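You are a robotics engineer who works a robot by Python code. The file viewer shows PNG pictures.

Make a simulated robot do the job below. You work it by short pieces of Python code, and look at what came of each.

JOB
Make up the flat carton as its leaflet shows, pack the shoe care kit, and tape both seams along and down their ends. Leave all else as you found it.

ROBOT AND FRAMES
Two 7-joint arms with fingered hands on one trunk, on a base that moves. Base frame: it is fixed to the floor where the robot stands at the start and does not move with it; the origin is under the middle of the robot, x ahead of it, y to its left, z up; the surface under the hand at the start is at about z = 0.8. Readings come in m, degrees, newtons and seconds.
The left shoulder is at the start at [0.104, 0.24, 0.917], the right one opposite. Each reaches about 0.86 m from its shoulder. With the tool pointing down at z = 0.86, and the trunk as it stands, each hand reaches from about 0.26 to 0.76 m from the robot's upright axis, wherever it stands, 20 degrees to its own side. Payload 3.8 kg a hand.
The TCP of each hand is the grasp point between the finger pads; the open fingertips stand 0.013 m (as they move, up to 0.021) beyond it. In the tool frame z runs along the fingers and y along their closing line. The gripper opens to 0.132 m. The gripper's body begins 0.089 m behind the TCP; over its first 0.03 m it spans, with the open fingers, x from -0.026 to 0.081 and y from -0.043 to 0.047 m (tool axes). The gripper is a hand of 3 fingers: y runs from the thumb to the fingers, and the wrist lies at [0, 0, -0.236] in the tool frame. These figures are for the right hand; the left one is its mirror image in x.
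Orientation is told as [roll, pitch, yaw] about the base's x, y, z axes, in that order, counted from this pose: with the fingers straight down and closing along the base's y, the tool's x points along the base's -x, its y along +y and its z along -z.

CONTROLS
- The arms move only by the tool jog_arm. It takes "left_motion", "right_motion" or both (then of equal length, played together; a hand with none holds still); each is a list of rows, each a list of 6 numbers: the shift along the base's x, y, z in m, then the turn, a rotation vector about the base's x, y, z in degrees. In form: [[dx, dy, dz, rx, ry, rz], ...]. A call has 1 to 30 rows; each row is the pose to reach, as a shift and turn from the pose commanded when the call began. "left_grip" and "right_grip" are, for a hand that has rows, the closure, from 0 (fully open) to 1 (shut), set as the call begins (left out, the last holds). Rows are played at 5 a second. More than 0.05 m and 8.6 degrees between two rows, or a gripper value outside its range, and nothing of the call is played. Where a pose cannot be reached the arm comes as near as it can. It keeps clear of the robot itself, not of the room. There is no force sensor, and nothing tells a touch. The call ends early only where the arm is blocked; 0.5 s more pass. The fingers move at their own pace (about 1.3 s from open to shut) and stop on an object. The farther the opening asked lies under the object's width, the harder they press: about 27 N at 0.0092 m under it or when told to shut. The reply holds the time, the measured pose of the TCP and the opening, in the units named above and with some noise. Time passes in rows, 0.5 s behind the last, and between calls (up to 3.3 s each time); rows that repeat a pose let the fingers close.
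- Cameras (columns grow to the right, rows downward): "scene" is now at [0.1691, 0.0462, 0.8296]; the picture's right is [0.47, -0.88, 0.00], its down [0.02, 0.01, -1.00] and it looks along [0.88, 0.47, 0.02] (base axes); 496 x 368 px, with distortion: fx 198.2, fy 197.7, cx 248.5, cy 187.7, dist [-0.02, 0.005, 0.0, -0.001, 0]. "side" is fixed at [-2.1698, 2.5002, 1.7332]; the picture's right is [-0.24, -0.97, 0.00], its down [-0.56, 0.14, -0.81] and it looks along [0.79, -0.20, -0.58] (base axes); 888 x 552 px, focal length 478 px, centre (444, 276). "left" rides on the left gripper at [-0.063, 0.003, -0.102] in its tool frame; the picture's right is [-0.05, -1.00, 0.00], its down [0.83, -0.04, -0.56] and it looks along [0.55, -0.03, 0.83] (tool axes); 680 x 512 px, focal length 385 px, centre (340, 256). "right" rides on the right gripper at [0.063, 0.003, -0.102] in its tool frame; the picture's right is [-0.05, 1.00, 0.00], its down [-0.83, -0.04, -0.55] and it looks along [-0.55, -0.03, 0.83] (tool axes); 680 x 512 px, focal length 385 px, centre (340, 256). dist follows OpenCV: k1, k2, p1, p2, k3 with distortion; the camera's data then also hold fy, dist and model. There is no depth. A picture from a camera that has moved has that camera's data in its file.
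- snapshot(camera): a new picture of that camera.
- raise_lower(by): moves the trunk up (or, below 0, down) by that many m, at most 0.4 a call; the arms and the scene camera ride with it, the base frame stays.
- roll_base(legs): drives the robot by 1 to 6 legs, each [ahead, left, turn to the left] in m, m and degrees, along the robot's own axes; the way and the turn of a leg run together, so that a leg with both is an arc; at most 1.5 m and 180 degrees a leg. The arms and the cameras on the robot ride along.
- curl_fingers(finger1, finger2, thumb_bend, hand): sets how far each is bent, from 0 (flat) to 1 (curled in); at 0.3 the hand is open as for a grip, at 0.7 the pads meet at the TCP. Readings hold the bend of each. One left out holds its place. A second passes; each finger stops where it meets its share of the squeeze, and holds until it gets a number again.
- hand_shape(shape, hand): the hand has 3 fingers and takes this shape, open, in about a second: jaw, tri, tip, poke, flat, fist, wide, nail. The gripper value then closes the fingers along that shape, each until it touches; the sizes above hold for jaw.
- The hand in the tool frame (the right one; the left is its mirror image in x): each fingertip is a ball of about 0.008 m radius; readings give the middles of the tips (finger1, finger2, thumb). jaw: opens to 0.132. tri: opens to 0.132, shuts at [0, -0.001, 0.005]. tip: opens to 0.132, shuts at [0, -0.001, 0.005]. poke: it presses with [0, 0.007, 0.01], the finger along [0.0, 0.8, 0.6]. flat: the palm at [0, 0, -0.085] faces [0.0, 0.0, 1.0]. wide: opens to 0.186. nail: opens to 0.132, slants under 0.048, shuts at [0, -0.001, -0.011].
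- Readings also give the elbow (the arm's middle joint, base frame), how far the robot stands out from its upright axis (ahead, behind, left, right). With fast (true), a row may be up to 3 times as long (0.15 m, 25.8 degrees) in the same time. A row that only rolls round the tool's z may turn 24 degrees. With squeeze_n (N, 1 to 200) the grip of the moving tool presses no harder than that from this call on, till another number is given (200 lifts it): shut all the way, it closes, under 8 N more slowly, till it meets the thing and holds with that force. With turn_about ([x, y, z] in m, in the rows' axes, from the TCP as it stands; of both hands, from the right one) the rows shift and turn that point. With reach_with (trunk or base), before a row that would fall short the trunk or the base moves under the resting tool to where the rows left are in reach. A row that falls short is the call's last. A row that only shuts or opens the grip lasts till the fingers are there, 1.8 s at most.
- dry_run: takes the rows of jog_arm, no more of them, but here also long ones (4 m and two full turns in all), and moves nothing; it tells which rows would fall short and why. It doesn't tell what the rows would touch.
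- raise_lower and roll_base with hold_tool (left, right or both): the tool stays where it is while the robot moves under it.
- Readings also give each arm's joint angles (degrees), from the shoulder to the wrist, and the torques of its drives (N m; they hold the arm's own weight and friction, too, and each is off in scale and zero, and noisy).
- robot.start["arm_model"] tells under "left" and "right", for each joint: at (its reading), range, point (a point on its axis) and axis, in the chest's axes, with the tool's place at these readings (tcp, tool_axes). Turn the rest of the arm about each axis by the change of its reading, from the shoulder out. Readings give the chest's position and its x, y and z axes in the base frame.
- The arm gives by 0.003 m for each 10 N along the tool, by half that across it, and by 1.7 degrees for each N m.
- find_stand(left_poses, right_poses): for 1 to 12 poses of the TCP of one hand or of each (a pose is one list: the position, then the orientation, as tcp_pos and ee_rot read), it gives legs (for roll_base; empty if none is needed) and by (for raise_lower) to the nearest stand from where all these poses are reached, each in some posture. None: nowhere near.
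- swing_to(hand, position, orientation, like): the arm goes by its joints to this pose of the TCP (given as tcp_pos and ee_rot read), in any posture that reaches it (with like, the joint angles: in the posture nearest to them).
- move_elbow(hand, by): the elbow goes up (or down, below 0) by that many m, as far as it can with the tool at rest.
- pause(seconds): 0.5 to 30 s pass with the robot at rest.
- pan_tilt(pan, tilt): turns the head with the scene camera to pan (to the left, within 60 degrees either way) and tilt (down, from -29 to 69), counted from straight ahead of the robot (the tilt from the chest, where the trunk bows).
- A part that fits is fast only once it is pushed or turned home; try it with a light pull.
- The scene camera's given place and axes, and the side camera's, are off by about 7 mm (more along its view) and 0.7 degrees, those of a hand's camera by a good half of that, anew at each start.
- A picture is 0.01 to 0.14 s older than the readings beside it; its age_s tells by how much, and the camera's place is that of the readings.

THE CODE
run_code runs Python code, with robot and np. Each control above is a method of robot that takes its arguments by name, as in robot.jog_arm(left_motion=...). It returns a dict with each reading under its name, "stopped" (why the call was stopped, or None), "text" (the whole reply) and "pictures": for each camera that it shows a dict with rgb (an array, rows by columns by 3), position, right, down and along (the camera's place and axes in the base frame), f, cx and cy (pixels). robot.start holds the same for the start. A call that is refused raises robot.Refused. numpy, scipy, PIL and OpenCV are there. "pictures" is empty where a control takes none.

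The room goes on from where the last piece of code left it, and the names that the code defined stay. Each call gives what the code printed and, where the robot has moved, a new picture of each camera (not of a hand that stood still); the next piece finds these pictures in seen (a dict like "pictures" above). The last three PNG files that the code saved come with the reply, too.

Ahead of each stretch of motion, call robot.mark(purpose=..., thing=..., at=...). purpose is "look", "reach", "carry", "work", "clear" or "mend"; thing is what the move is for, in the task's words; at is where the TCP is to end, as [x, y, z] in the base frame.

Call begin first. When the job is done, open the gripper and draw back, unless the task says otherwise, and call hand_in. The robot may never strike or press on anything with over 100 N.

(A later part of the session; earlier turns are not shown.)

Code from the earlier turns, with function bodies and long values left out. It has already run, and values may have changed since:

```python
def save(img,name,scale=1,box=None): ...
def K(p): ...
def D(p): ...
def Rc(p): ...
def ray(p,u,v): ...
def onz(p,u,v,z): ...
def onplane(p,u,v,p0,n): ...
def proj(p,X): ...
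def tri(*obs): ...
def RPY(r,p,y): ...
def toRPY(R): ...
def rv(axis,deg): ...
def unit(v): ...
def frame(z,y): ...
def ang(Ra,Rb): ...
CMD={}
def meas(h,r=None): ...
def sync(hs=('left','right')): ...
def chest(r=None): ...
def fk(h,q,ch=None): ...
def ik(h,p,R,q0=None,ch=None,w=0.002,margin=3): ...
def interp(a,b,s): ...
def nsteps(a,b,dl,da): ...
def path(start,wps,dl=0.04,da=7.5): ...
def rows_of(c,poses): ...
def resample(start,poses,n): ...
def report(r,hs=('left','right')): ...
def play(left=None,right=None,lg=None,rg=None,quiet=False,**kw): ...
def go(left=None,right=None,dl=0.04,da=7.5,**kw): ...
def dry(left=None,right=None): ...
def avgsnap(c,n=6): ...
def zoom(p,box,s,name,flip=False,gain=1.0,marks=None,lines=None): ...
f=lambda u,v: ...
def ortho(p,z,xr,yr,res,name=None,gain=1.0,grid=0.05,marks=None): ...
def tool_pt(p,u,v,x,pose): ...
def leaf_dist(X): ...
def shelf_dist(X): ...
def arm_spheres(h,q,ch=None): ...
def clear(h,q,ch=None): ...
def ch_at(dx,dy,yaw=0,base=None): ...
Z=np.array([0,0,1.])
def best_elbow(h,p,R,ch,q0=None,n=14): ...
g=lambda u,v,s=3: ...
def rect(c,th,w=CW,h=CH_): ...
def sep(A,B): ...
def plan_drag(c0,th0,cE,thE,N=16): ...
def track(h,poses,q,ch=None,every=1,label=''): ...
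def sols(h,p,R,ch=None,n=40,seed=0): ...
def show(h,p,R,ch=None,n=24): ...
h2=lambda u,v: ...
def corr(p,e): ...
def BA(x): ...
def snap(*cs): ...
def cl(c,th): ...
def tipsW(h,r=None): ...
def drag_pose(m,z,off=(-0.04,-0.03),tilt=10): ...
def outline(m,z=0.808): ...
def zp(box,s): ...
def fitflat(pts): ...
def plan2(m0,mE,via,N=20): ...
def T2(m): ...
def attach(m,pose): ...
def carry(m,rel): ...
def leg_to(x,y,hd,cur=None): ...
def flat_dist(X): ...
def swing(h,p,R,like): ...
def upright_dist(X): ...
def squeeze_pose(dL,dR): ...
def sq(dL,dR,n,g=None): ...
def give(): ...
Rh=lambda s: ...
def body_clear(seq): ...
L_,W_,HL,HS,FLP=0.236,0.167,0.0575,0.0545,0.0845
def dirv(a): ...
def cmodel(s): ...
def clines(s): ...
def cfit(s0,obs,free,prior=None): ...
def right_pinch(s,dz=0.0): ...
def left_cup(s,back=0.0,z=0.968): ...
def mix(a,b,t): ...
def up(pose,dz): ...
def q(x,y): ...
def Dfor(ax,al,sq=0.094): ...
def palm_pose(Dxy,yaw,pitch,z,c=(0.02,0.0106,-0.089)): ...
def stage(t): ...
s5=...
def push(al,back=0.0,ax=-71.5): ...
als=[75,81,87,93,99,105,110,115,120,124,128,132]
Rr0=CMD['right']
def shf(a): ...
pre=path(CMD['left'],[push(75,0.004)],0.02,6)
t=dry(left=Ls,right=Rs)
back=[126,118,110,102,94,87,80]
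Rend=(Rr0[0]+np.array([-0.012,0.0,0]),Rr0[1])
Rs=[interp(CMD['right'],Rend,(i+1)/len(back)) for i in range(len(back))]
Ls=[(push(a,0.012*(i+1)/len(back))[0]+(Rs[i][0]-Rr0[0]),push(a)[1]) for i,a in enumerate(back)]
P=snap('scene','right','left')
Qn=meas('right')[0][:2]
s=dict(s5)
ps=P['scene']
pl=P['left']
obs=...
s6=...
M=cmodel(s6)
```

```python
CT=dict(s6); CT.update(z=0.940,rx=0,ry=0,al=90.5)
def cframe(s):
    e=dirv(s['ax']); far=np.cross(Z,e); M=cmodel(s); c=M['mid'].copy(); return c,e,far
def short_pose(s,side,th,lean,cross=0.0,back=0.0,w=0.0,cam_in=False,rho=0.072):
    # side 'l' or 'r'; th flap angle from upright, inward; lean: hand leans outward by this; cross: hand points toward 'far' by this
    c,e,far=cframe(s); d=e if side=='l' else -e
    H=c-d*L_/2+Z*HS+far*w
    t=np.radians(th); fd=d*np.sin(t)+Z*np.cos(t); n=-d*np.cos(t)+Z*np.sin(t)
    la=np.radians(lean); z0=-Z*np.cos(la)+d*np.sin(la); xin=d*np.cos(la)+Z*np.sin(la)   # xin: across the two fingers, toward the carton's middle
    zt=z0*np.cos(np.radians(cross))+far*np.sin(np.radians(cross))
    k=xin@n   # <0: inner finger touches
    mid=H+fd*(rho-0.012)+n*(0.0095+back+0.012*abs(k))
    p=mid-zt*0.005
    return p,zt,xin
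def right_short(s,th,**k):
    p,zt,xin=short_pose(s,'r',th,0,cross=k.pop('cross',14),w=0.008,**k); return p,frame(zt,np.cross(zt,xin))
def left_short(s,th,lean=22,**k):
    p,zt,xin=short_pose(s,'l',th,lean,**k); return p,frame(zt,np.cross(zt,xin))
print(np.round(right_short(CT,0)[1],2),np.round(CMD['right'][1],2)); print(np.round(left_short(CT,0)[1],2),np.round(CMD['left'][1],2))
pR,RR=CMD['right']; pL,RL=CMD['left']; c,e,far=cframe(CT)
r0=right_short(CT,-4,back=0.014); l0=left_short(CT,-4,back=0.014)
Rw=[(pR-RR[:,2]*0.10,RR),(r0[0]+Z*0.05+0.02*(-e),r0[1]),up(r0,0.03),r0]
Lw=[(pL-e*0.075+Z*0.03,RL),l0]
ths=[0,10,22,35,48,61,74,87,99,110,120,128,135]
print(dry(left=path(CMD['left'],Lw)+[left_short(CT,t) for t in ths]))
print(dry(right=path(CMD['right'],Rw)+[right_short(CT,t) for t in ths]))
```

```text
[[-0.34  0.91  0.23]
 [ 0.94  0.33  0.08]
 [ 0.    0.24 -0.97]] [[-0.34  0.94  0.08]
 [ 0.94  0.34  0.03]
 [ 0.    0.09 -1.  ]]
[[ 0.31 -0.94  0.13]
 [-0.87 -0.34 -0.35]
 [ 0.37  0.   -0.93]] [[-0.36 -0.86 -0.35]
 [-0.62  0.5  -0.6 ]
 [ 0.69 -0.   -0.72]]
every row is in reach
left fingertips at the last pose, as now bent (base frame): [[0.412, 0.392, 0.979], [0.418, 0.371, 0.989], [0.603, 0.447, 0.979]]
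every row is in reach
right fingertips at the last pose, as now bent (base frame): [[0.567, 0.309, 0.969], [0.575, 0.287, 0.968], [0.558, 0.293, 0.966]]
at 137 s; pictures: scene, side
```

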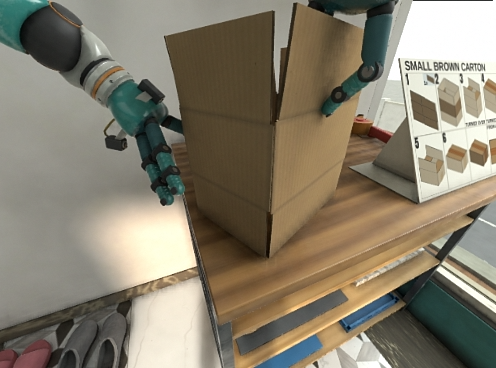

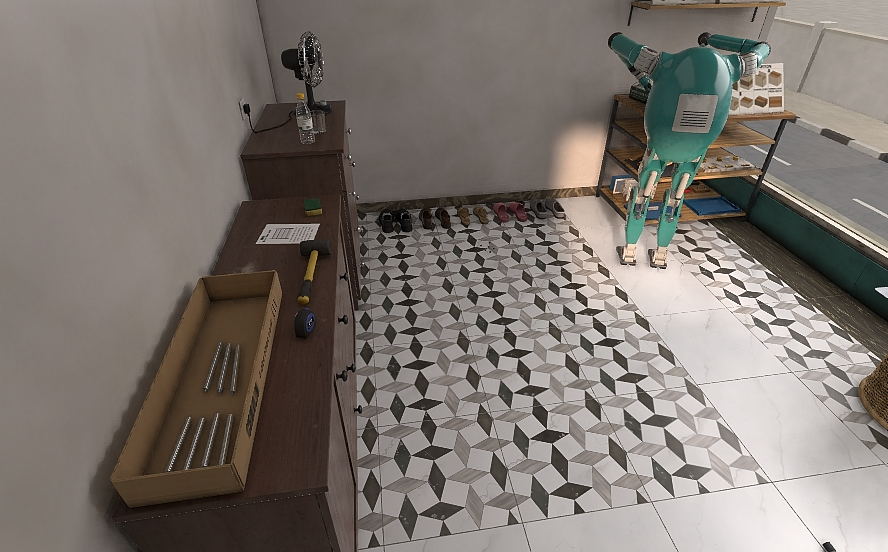

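```python
robot.mark(purpose='clear',thing='carton tube',at=[float(v) for v in Rw[0][0]])
Rs=[CMD['right'],(pR-RR[:,2]*0.002,RR)]+path((pR-RR[:,2]*0.002,RR),[(pR-RR[:,2]*0.105,RR)],0.035)
Lmid=(pL-e*0.07+Z*0.06-far*0.01,interp((pL,RL),l0,0.35)[1])
Ls=resample(CMD['left'],path(CMD['left'],[(pL-e*0.035+Z*0.01,RL),Lmid]),len(Rs))
r=play(left=Ls,right=Rs,rg=0.7)
P=snap('scene','right','left')
zoom(P['scene'],(100,0,420,300),3,'a.png',lines=clines(CT))
zoom(P['right'],(0,0,680,512),1.4,'c.png',lines=clines(CT),gain=1.4)
```

```text
left tcp [0.5223 0.5443 0.9649] rpy [2.5, 36.4, 78.8] err mm [-0.1  1.6 -1.6] deg 0.2 w 0.1848 
   q [125.4, 60.8, -135.0, 110.4, -13.9, 21.8, 18.1] elb [0.4792, 0.8902, 1.3513] tq [18.13, 0.96, 7.26, -2.53, 0.16, -0.18, 0.13]
right tcp [0.4369 0.3429 1.111 ] rpy [4.9, -0.1, -69.8] err mm [-0.   0.6  1.9] deg 0.3 w 0.0398 
   q [99.8, 55.5, -60.2, 98.5, 101.7, -100.0, 22.4] elb [0.1908, 0.1616, 1.2658] tq [14.44, 3.97, 6.91, -1.5, -0.1, 0.03, 0.06]
t 138.2 stopped None {} chest [0.0607, 0.6479, 1.1781] base [0.0684, 0.6419, -24.4]
at 138 s; pictures: scene, right, left, side, a.png, c.png
```

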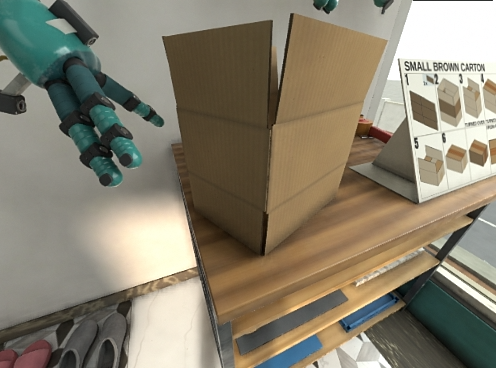

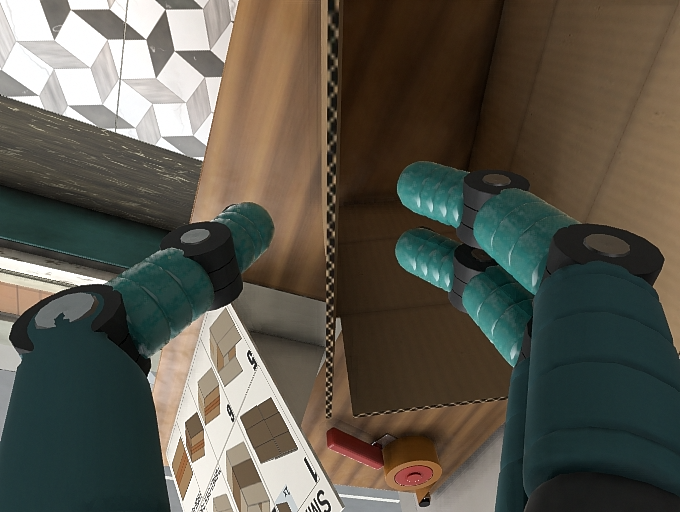

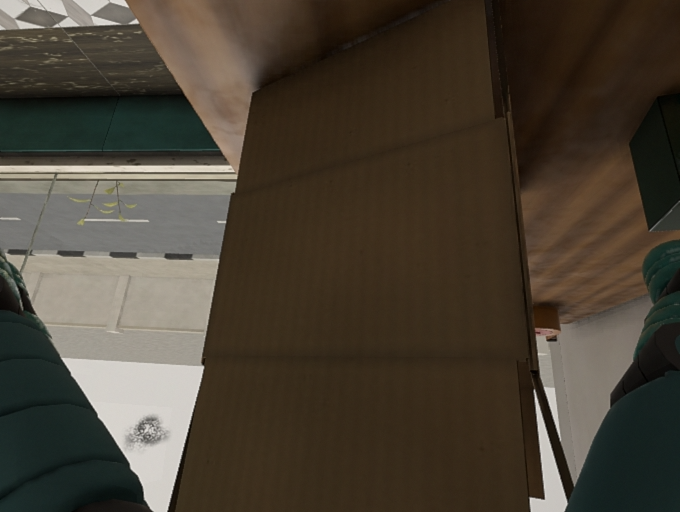

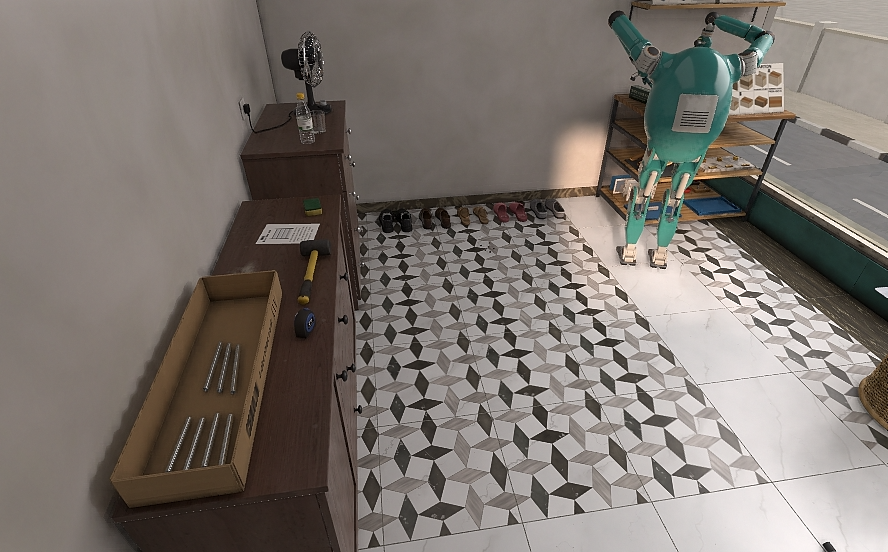

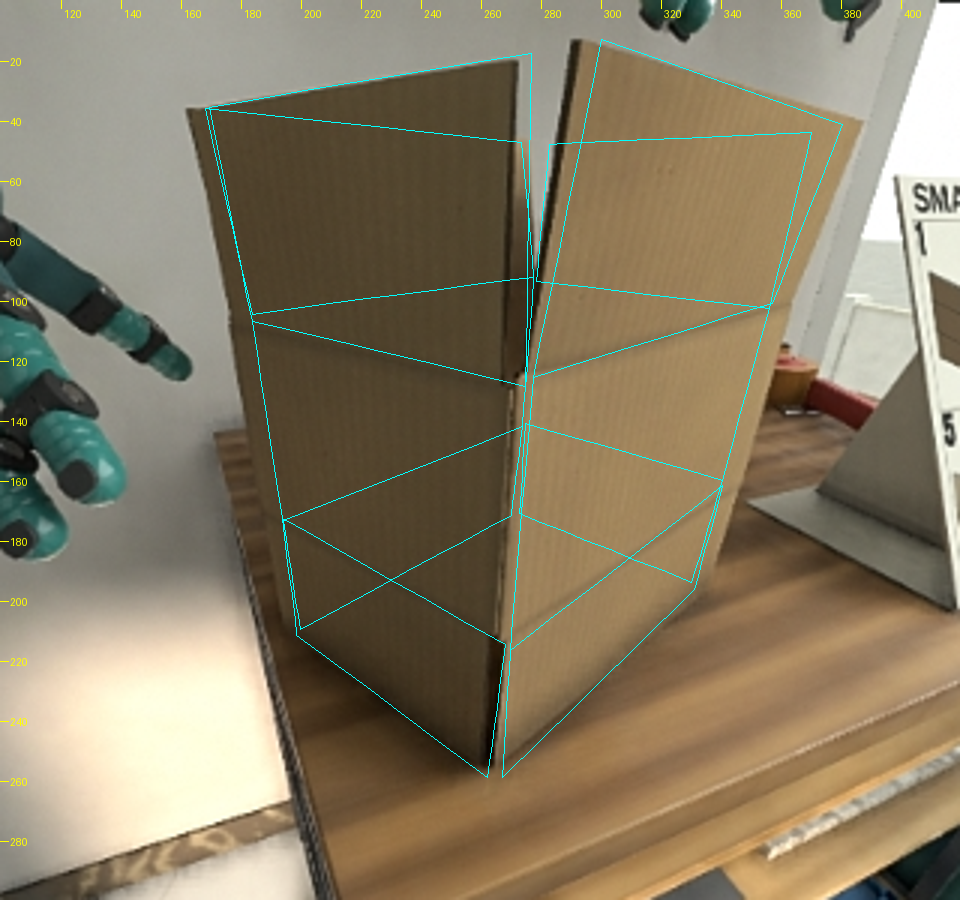

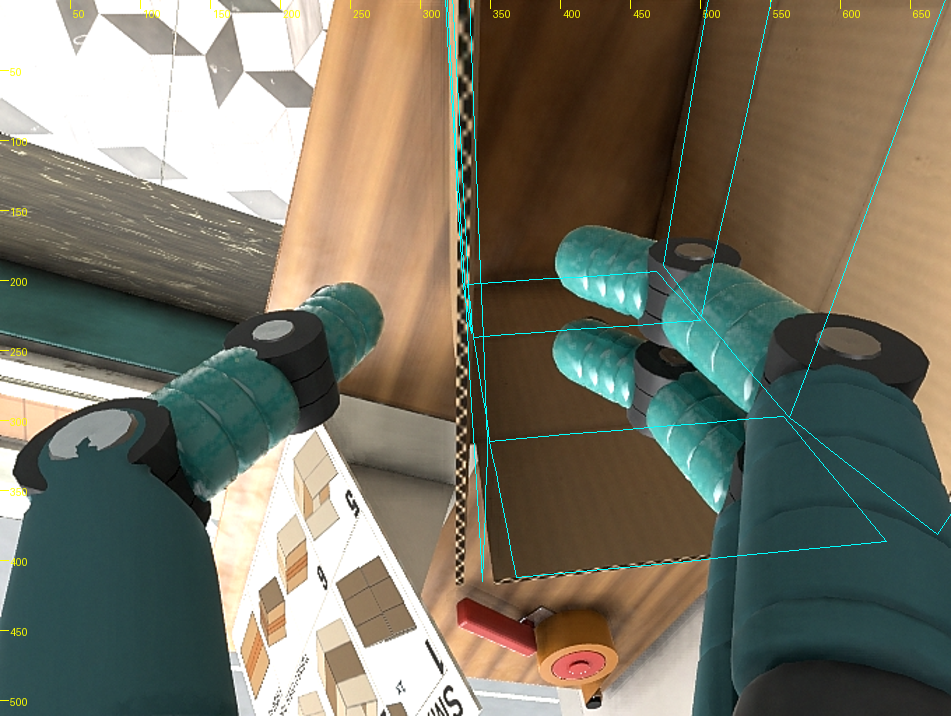

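```python
ps=P['scene']; pl=P['left']; pr=P['right']
obs=[(ps,'nbe0',q(497,765)),(ps,'lbe1',q(484,768)),(ps,'nbh0',q(505,640)),(ps,'nth0',q(522,374)),(ps,'nte0',q(580,40)),(ps,'lte0',q(187,108)),(ps,'lte1',q(517,61)),(ps,'nte1',q(863,122)),(ps,'nth1',q(793,305)),
     (pl,'lbh0',(499,118)),(pl,'lbe1',(252,92)),(pl,'lbh1',(235,194)),(pl,'lth0',(524,360)),(pl,'lth1',(205,360)),
     (pr,'nte1',(328,418)),(pr,'rte0',(353,415))]
CT.setdefault('rt',0)
s7=cfit(CT,obs,['x','y','z','ax','al','rx','ry','nt','lt','rt','nb','lb'],prior={'rx':(0,0.5),'ry':(0,0.5),'z':(0.940,0.001),'nt':(7,2),'lt':(3.5,2),'nb':(0,2),'lb':(1,2),'rt':(0,2)})
M=cmodel(s7); print({k:np.round(M[k],3) for k in 'ABCD'})
zoom(P['left'],(0,0,680,512),1.4,'b.png',lines=clines(s7),gain=1.4)
zoom(P['right'],(0,0,680,512),1.4,'c.png',lines=clines(s7),gain=1.5)
```

```text
{'x': 0.4242, 'y': 0.4364, 'ax': -74.4, 'al': 84.4, 'z': 0.9398, 'rx': -0.4, 'ry': -0.1, 'nt': 7.8, 'ft': 11.5, 'lt': 3.2, 'nb': 0.0, 'lb': 2.5, 'fb': 2.4, 'rt': -0.5} res [1.2 1.1 1.5 1.8 1.4 2.6 2.  0.6 0.8 4.2 0.5 2.1 6.6 3.6 0.4 0.2]
{'A': array([0.424, 0.436, 0.94 ]), 'B': array([0.488, 0.209, 0.941]), 'C': array([0.643, 0.269, 0.939]), 'D': array([0.58 , 0.497, 0.939])}
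at 138 s; pictures: b.png, c.png
```

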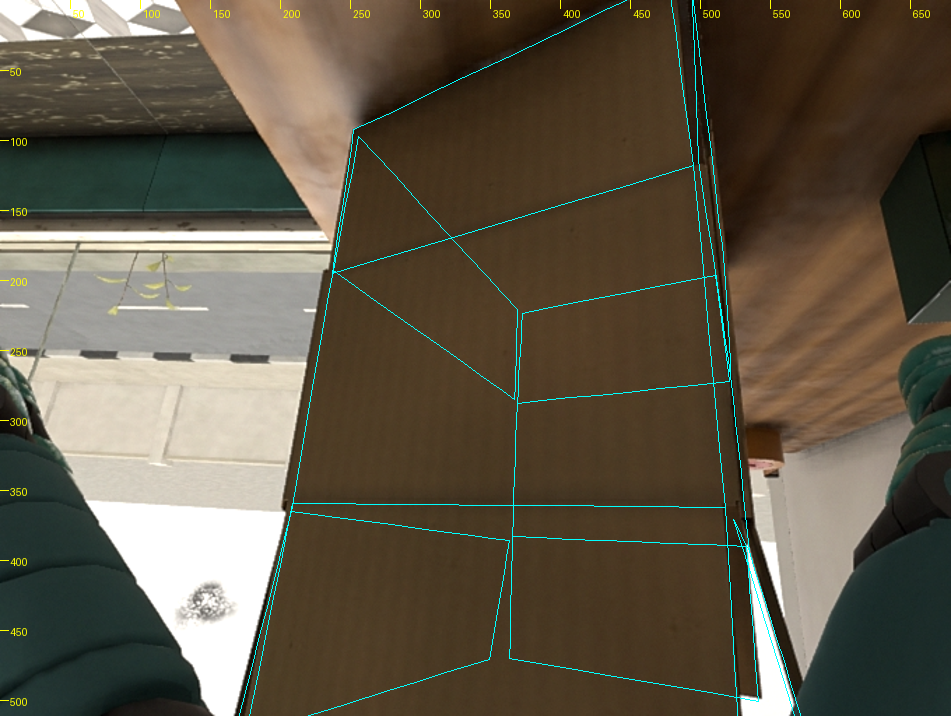

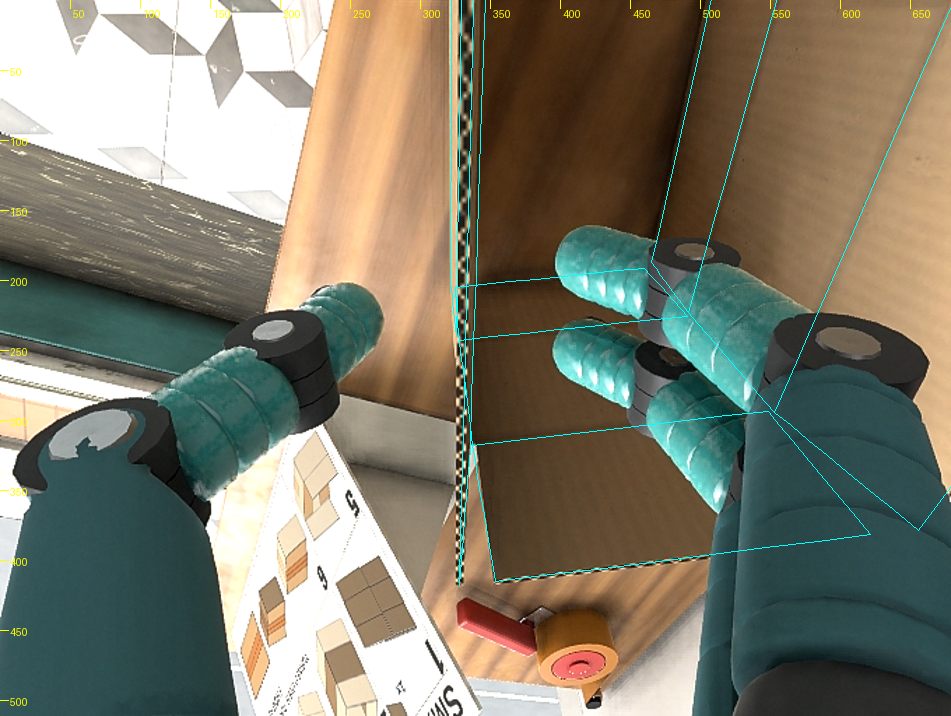

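```python
CT=dict(s7); CT.update(z=0.940,rx=0,ry=0)
def cframe(s):
    M=cmodel(s); c=M['mid'].copy(); e=dirv(s['ax']+(90-s['al'])*0.25); far=np.cross(Z,e); return c,e,far
c,e,far=cframe(CT); print(c,e)
r0=right_short(CT,-1,back=0.012); l0=left_short(CT,-3,back=0.010)
Rw=[(r0[0]+Z*0.05-0.035*e,r0[1]),(r0[0]+Z*0.035+0.003*e,r0[1]),r0]
Rs=path(CMD['right'],Rw,0.03); Ls=path(CMD['left'],[(l0[0]-e*0.02-Z*0.02,interp(CMD['left'],l0,0.8)[1]),l0],0.02,5)
print(len(Rs),len(Ls),dry(left=Ls,right=Rs))
robot.mark(purpose='reach',thing='short flaps of the carton',at=[float(v) for v in l0[0]])
r=play(left=Ls,right=Rs,lg=1,rg=1)
P=snap('scene','right','left')
zoom(P['scene'],(100,0,420,300),3,'a.png',lines=clines(CT))
print(r['left_fingertips'],r['right_fingertips'])
```

```text
[0.5337 0.3529 0.94  ] [ 0.2919 -0.9565  0.    ]
10 8 every row is in reach
left fingertips at the last pose, as now bent (base frame): [[0.386, 0.485, 1.065], [0.391, 0.464, 1.075], [0.58, 0.531, 1.066]]
right fingertips at the last pose, as now bent (base frame): [[0.608, 0.229, 1.062], [0.616, 0.206, 1.062], [0.559, 0.201, 1.049]]
left tcp [0.4876 0.5003 1.0579] rpy [0.1, 21.9, 107.1] err mm [-1.2  0.3  0.5] deg 0.2 w 0.0635 
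   q [157.1, 38.4, -146.0, 114.9, -19.7, 21.1, 77.8] elb [0.3619, 0.7803, 1.4759] tq [15.86, 1.43, 2.81, -5.52, 0.03, -0.52, 0.1]
right tcp [0.5846 0.2094 1.0598] rpy [14.0, -0.4, -72.8] err mm [-0.1  0.4  1. ] deg 0.5 w 0.0 
   q [96.4, 44.1, -62.7, 53.4, 90.4, -88.2, -11.6] elb [0.237, 0.1948, 1.2274] tq [16.58, 5.42, 5.44, -0.07, 0.08, 0.24, 0.0]
t 140.8 stopped None {} chest [0.0612, 0.6482, 1.1781] base [0.0685, 0.6419, -24.4]
[[-0.0119, 0.0349, 0.005], [0.012, 0.0381, 0.0051], [-0.0004, -0.044, 0.0035]] [[0.0119, 0.0006, 0.0032], [-0.012, -0.0001, 0.0039], [0.0005, -0.0021, 0.0008]]
at 141 s; pictures: scene, right, left, side, a.png
```

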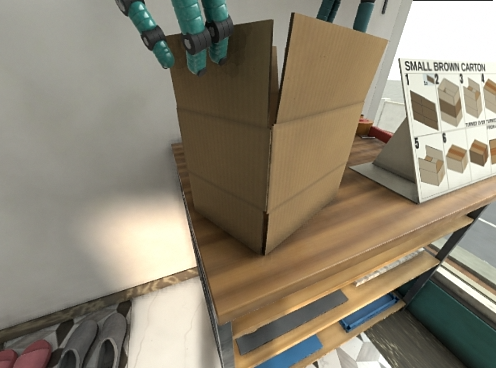

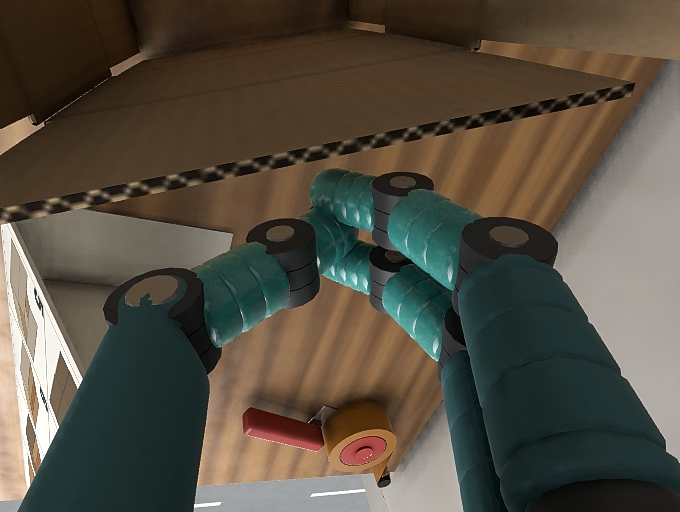

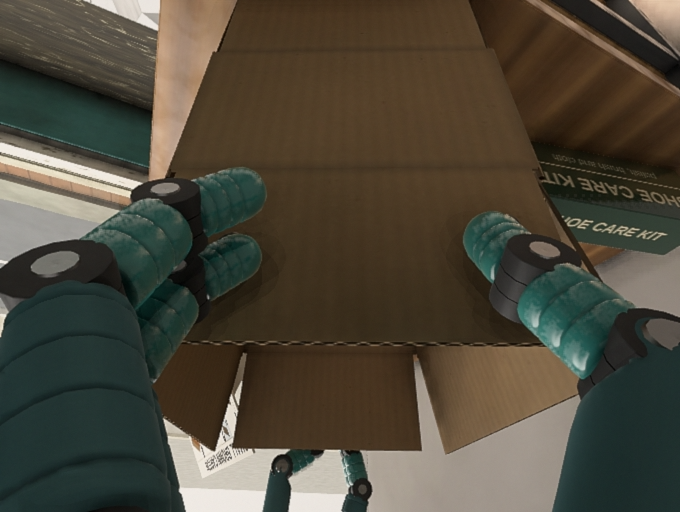

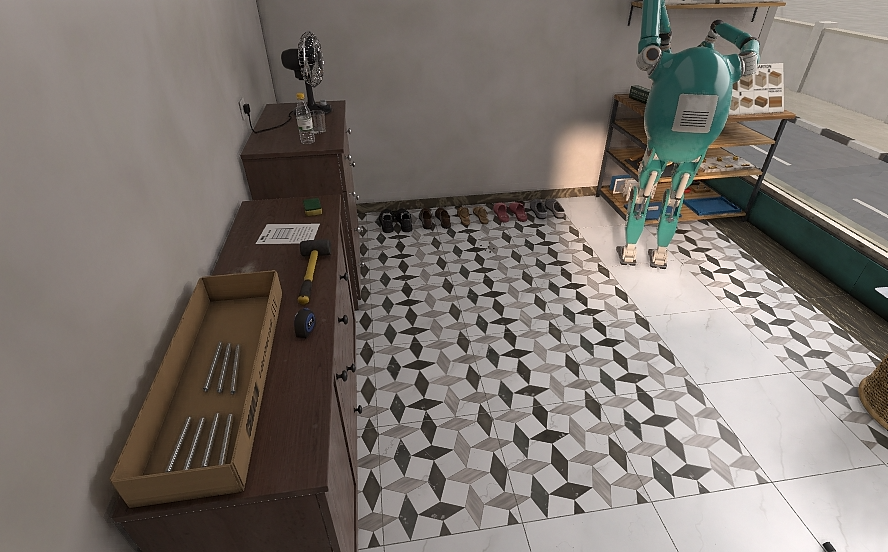

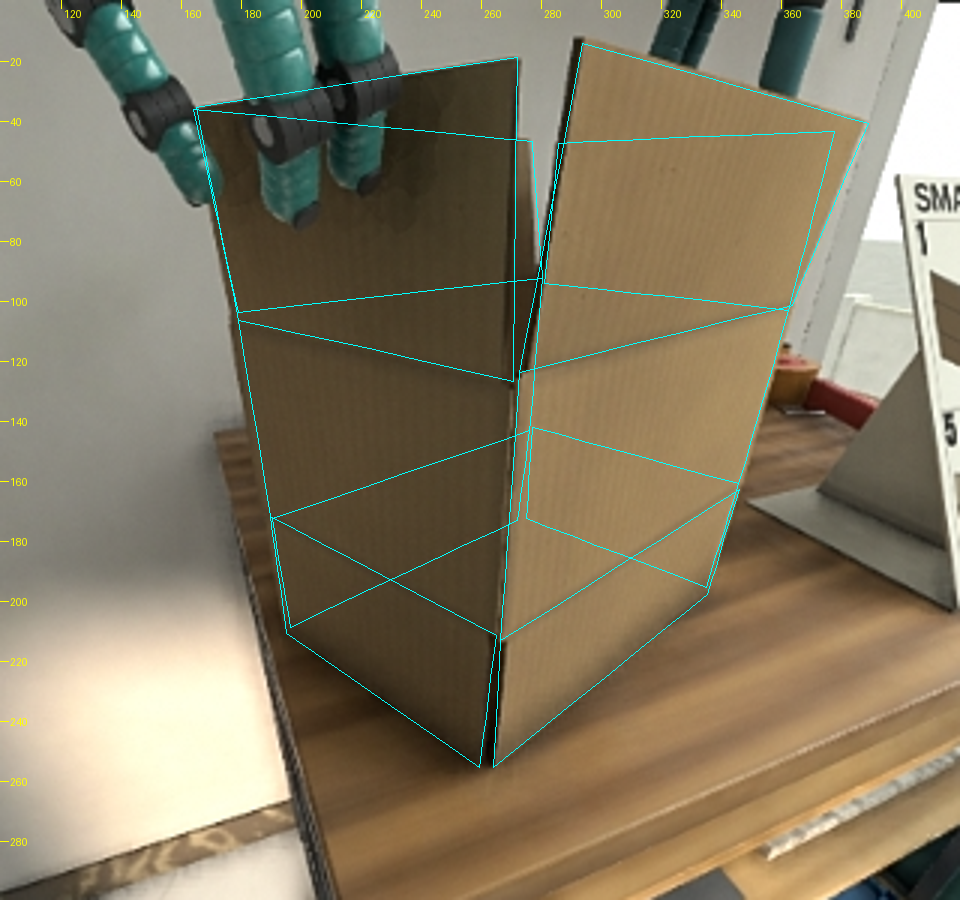

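```python
ths=[0,9,20,32,44,56,68,78,86]
Ls=[left_short(CT,t) for t in ths]; Rs=[right_short(CT,t) for t in ths]
robot.mark(purpose='work',thing='fold the short flaps in',at=[float(v) for v in left_short(CT,135)[0]])
r=play(left=Ls,right=Rs)
P=snap('scene','right','left')
s=dict(CT); s.update(lt=-86,rt=-86)
zoom(P['scene'],(100,0,420,300),3,'a.png',lines=clines(s))
zoom(P['left'],(0,0,680,512),1.4,'b.png',lines=clines(s),gain=1.4)
zoom(P['right'],(0,0,680,512),1.4,'c.png',lines=clines(s),gain=1.4)
```

```text
left tcp [0.5132 0.4116 1.0218] rpy [0.4, 21.9, 107.2] err mm [-2.7  0.4  5.3] deg 0.4 w 0.0023 
   q [142.3, 30.9, -133.6, 96.3, -34.3, 27.6, 92.7] elb [0.4132, 0.727, 1.4152] tq [13.4, 1.53, 0.8, -4.39, -0.45, -0.72, 0.06]
right tcp [0.5574 0.2999 1.0175] rpy [14.2, -0.2, -73.2] err mm [0.  1.3 3.7] deg 0.3 w 0.0 
   q [92.2, 46.5, -64.5, 77.7, 88.2, -83.5, 9.3] elb [0.2215, 0.1802, 1.2072] tq [13.46, 4.46, 5.1, 0.81, 0.41, -0.16, 0.02]
t 143.1 stopped None {} chest [0.0601, 0.6475, 1.1778] base [0.0685, 0.6418, -24.4]
at 143 s; pictures: scene, right, left, side, a.png, b.png, c.png
```

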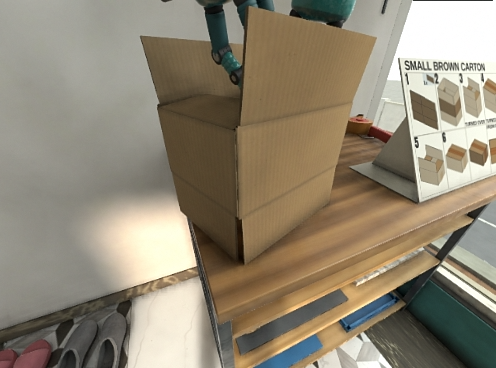

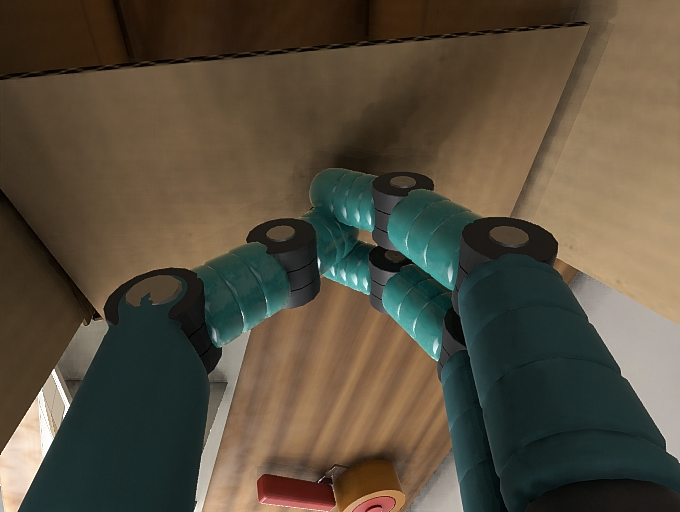

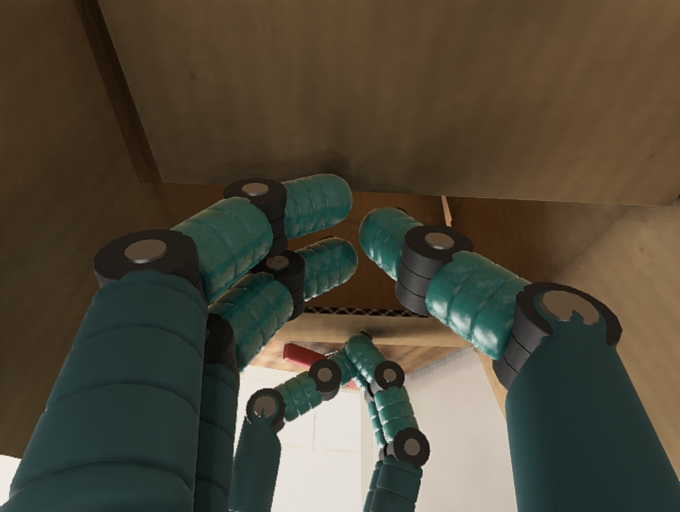

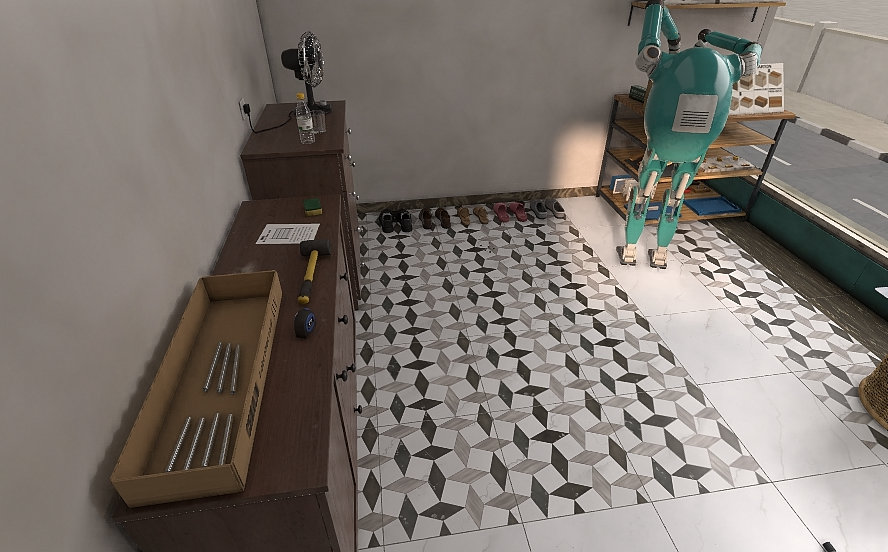

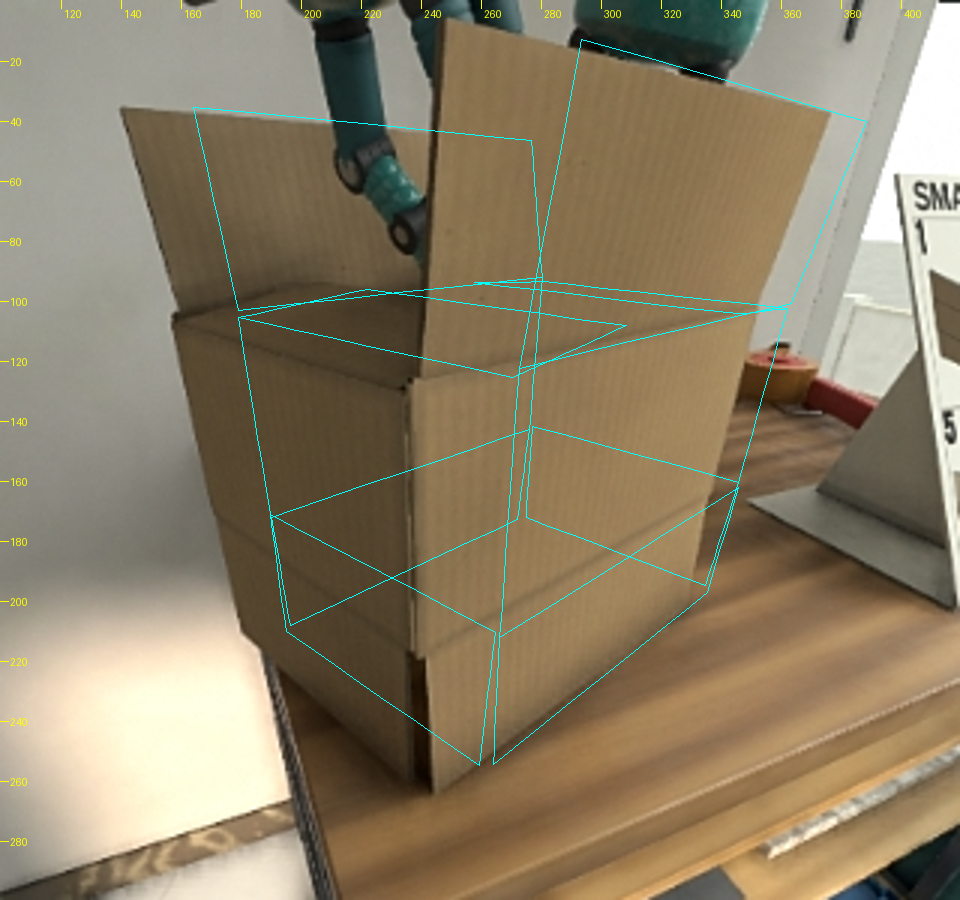

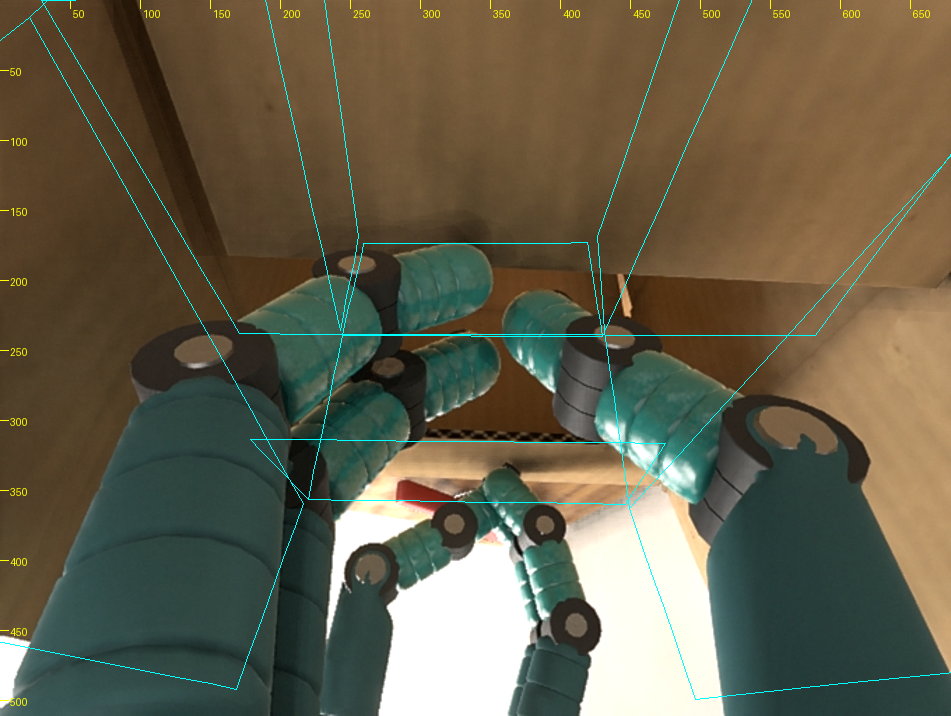

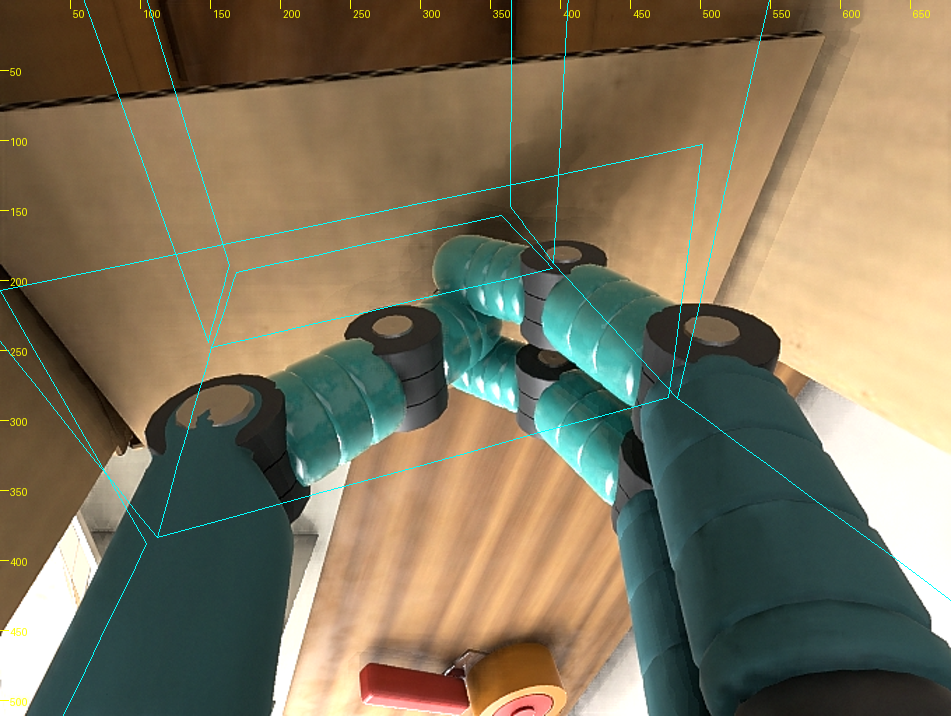

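```python
ps=P['scene']; pl=P['left']; pr=P['right']
zoom(ps,(140,70,300,200),6,'a.png',gain=1.3)
zoom(pl,(440,100,680,400),3.5,'b.png',gain=1.6)
zoom(pr,(0,0,240,420),2.4,'c.png',gain=1.6)
```

```text
at 143 s; pictures: a.png, b.png, c.png
```

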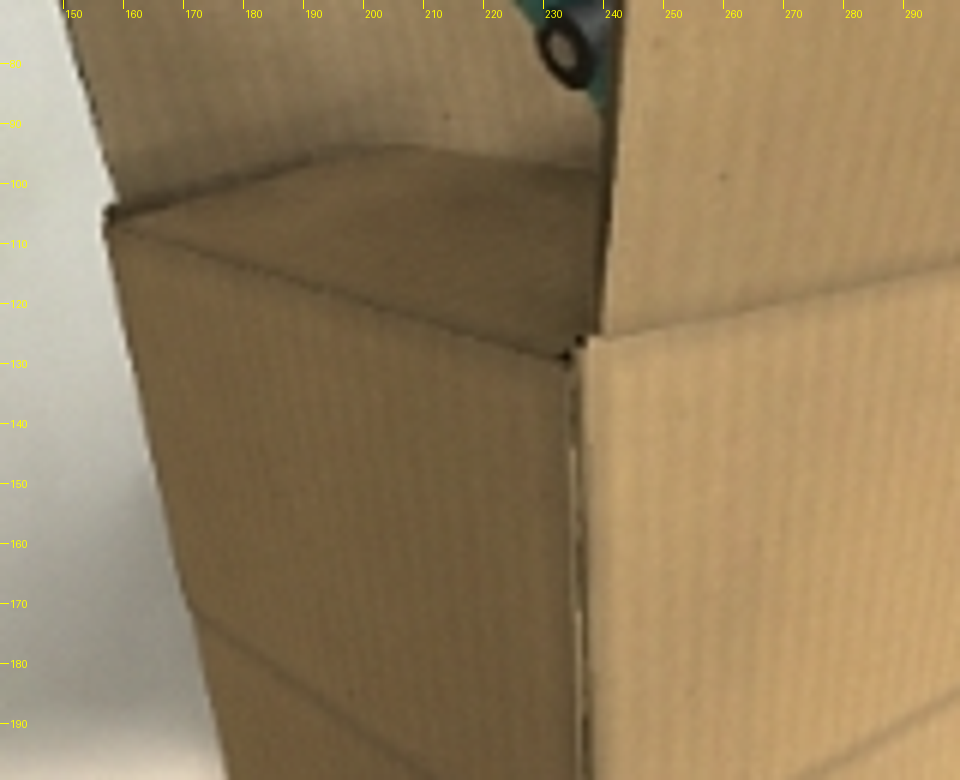

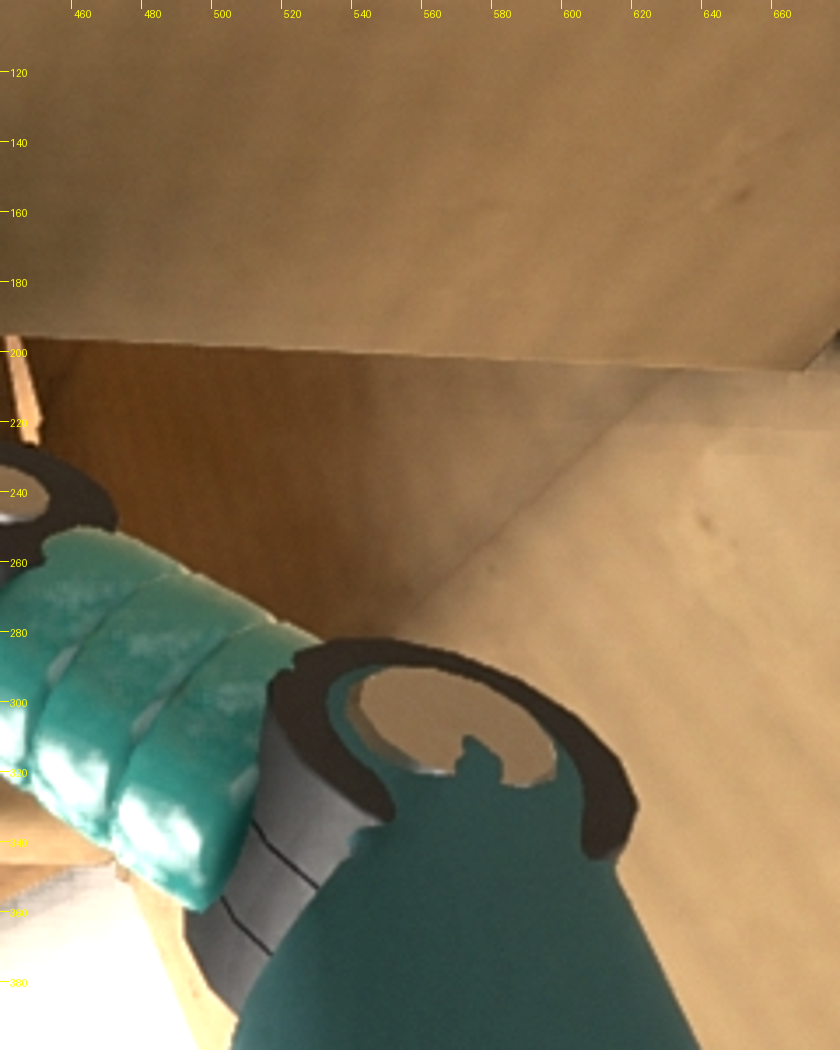

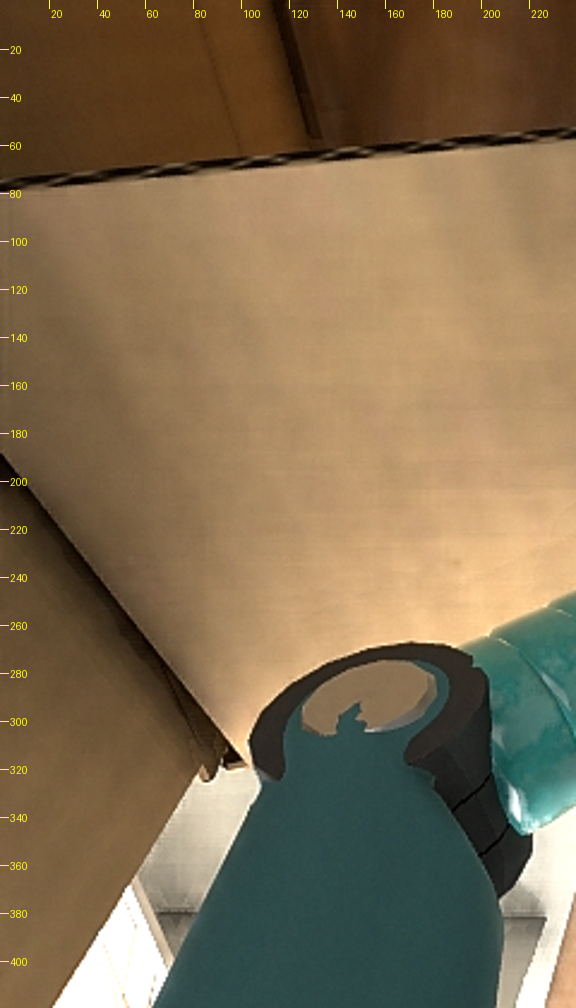

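```python
obs=[(ps,'nth0',q(413,378)),(ps,'nte0',q(445,17)),(ps,'nte1',q(828,114)),(ps,'fte1',q(121,107)),(ps,'fth1',q(173,313)),(ps,'nbe0',q(433,794)),(ps,'lbe1',q(412,787)),(ps,'nbh0',q(413,657)),(ps,'lbe0',q(241,632)),(ps,'lte0',(205,93.5)),
 (pl,'lte1',(162,181)),(pl,'lte0',(668,205)),(pr,'rte1',(587,25)),(pr,'rth0',(93,318))]
s=dict(CT); s.update(lt=-80,rt=-75,y=CT['y']+0.03)
s8=cfit(s,obs,['x','y','z','ax','al','rx','ry','nt','ft','lt','rt','nb','lb'],prior={'rx':(0,1),'ry':(0,1),'z':(0.940,0.001),'nb':(0,3),'lb':(1,3)})
M=cmodel(s8); print({k:np.round(M[k],3) for k in ['A','B','C','D','mid']})
zoom(ps,(100,0,420,300),3,'a.png',lines=clines(s8))
zoom(pl,(0,0,680,512),1.4,'b.png',lines=clines(s8),gain=1.4)
zoom(pr,(0,0,680,512),1.4,'c.png',lines=clines(s8),gain=1.2)
c,e,far=cframe(s8)
for h in ('left','right'): print(h,[(round((t-c)@e,4),round((t-c)@far,4),round(t[2]-c[2]-HS,4)) for t in tipsW(h)])
```

```text
{'x': 0.4276, 'y': 0.4741, 'ax': -76.5, 'al': 85.5, 'z': 0.9399, 'rx': -0.0, 'ry': 0.3, 'nt': 7.8, 'ft': 14.5, 'lt': -82.8, 'nb': 3.6, 'lb': 0.6, 'fb': 2.4, 'rt': -74.6} res [0.5 0.9 1.3 0.  0.7 1.2 0.7 1.5 1.4 0.7 5.5 6.2 3.5 0.7]
{'A': array([0.428, 0.474, 0.941]), 'B': array([0.483, 0.245, 0.939]), 'C': array([0.642, 0.296, 0.939]), 'D': array([0.586, 0.526, 0.941]), 'mid': array([0.535, 0.385, 0.94 ])}
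left [(np.float64(-0.0405), np.float64(-0.0228), np.float64(0.0206)), (np.float64(-0.0183), np.float64(-0.0177), np.float64(0.0274)), (np.float64(-0.0296), np.float64(-0.004), np.float64(0.0232))]
right [(np.float64(0.0765), np.float64(0.0014), np.float64(0.0201)), (np.float64(0.1004), np.float64(0.0018), np.float64(0.0193)), (np.float64(0.0887), np.float64(-0.0003), np.float64(0.0214))]
at 143 s; pictures: a.png, b.png, c.png
```

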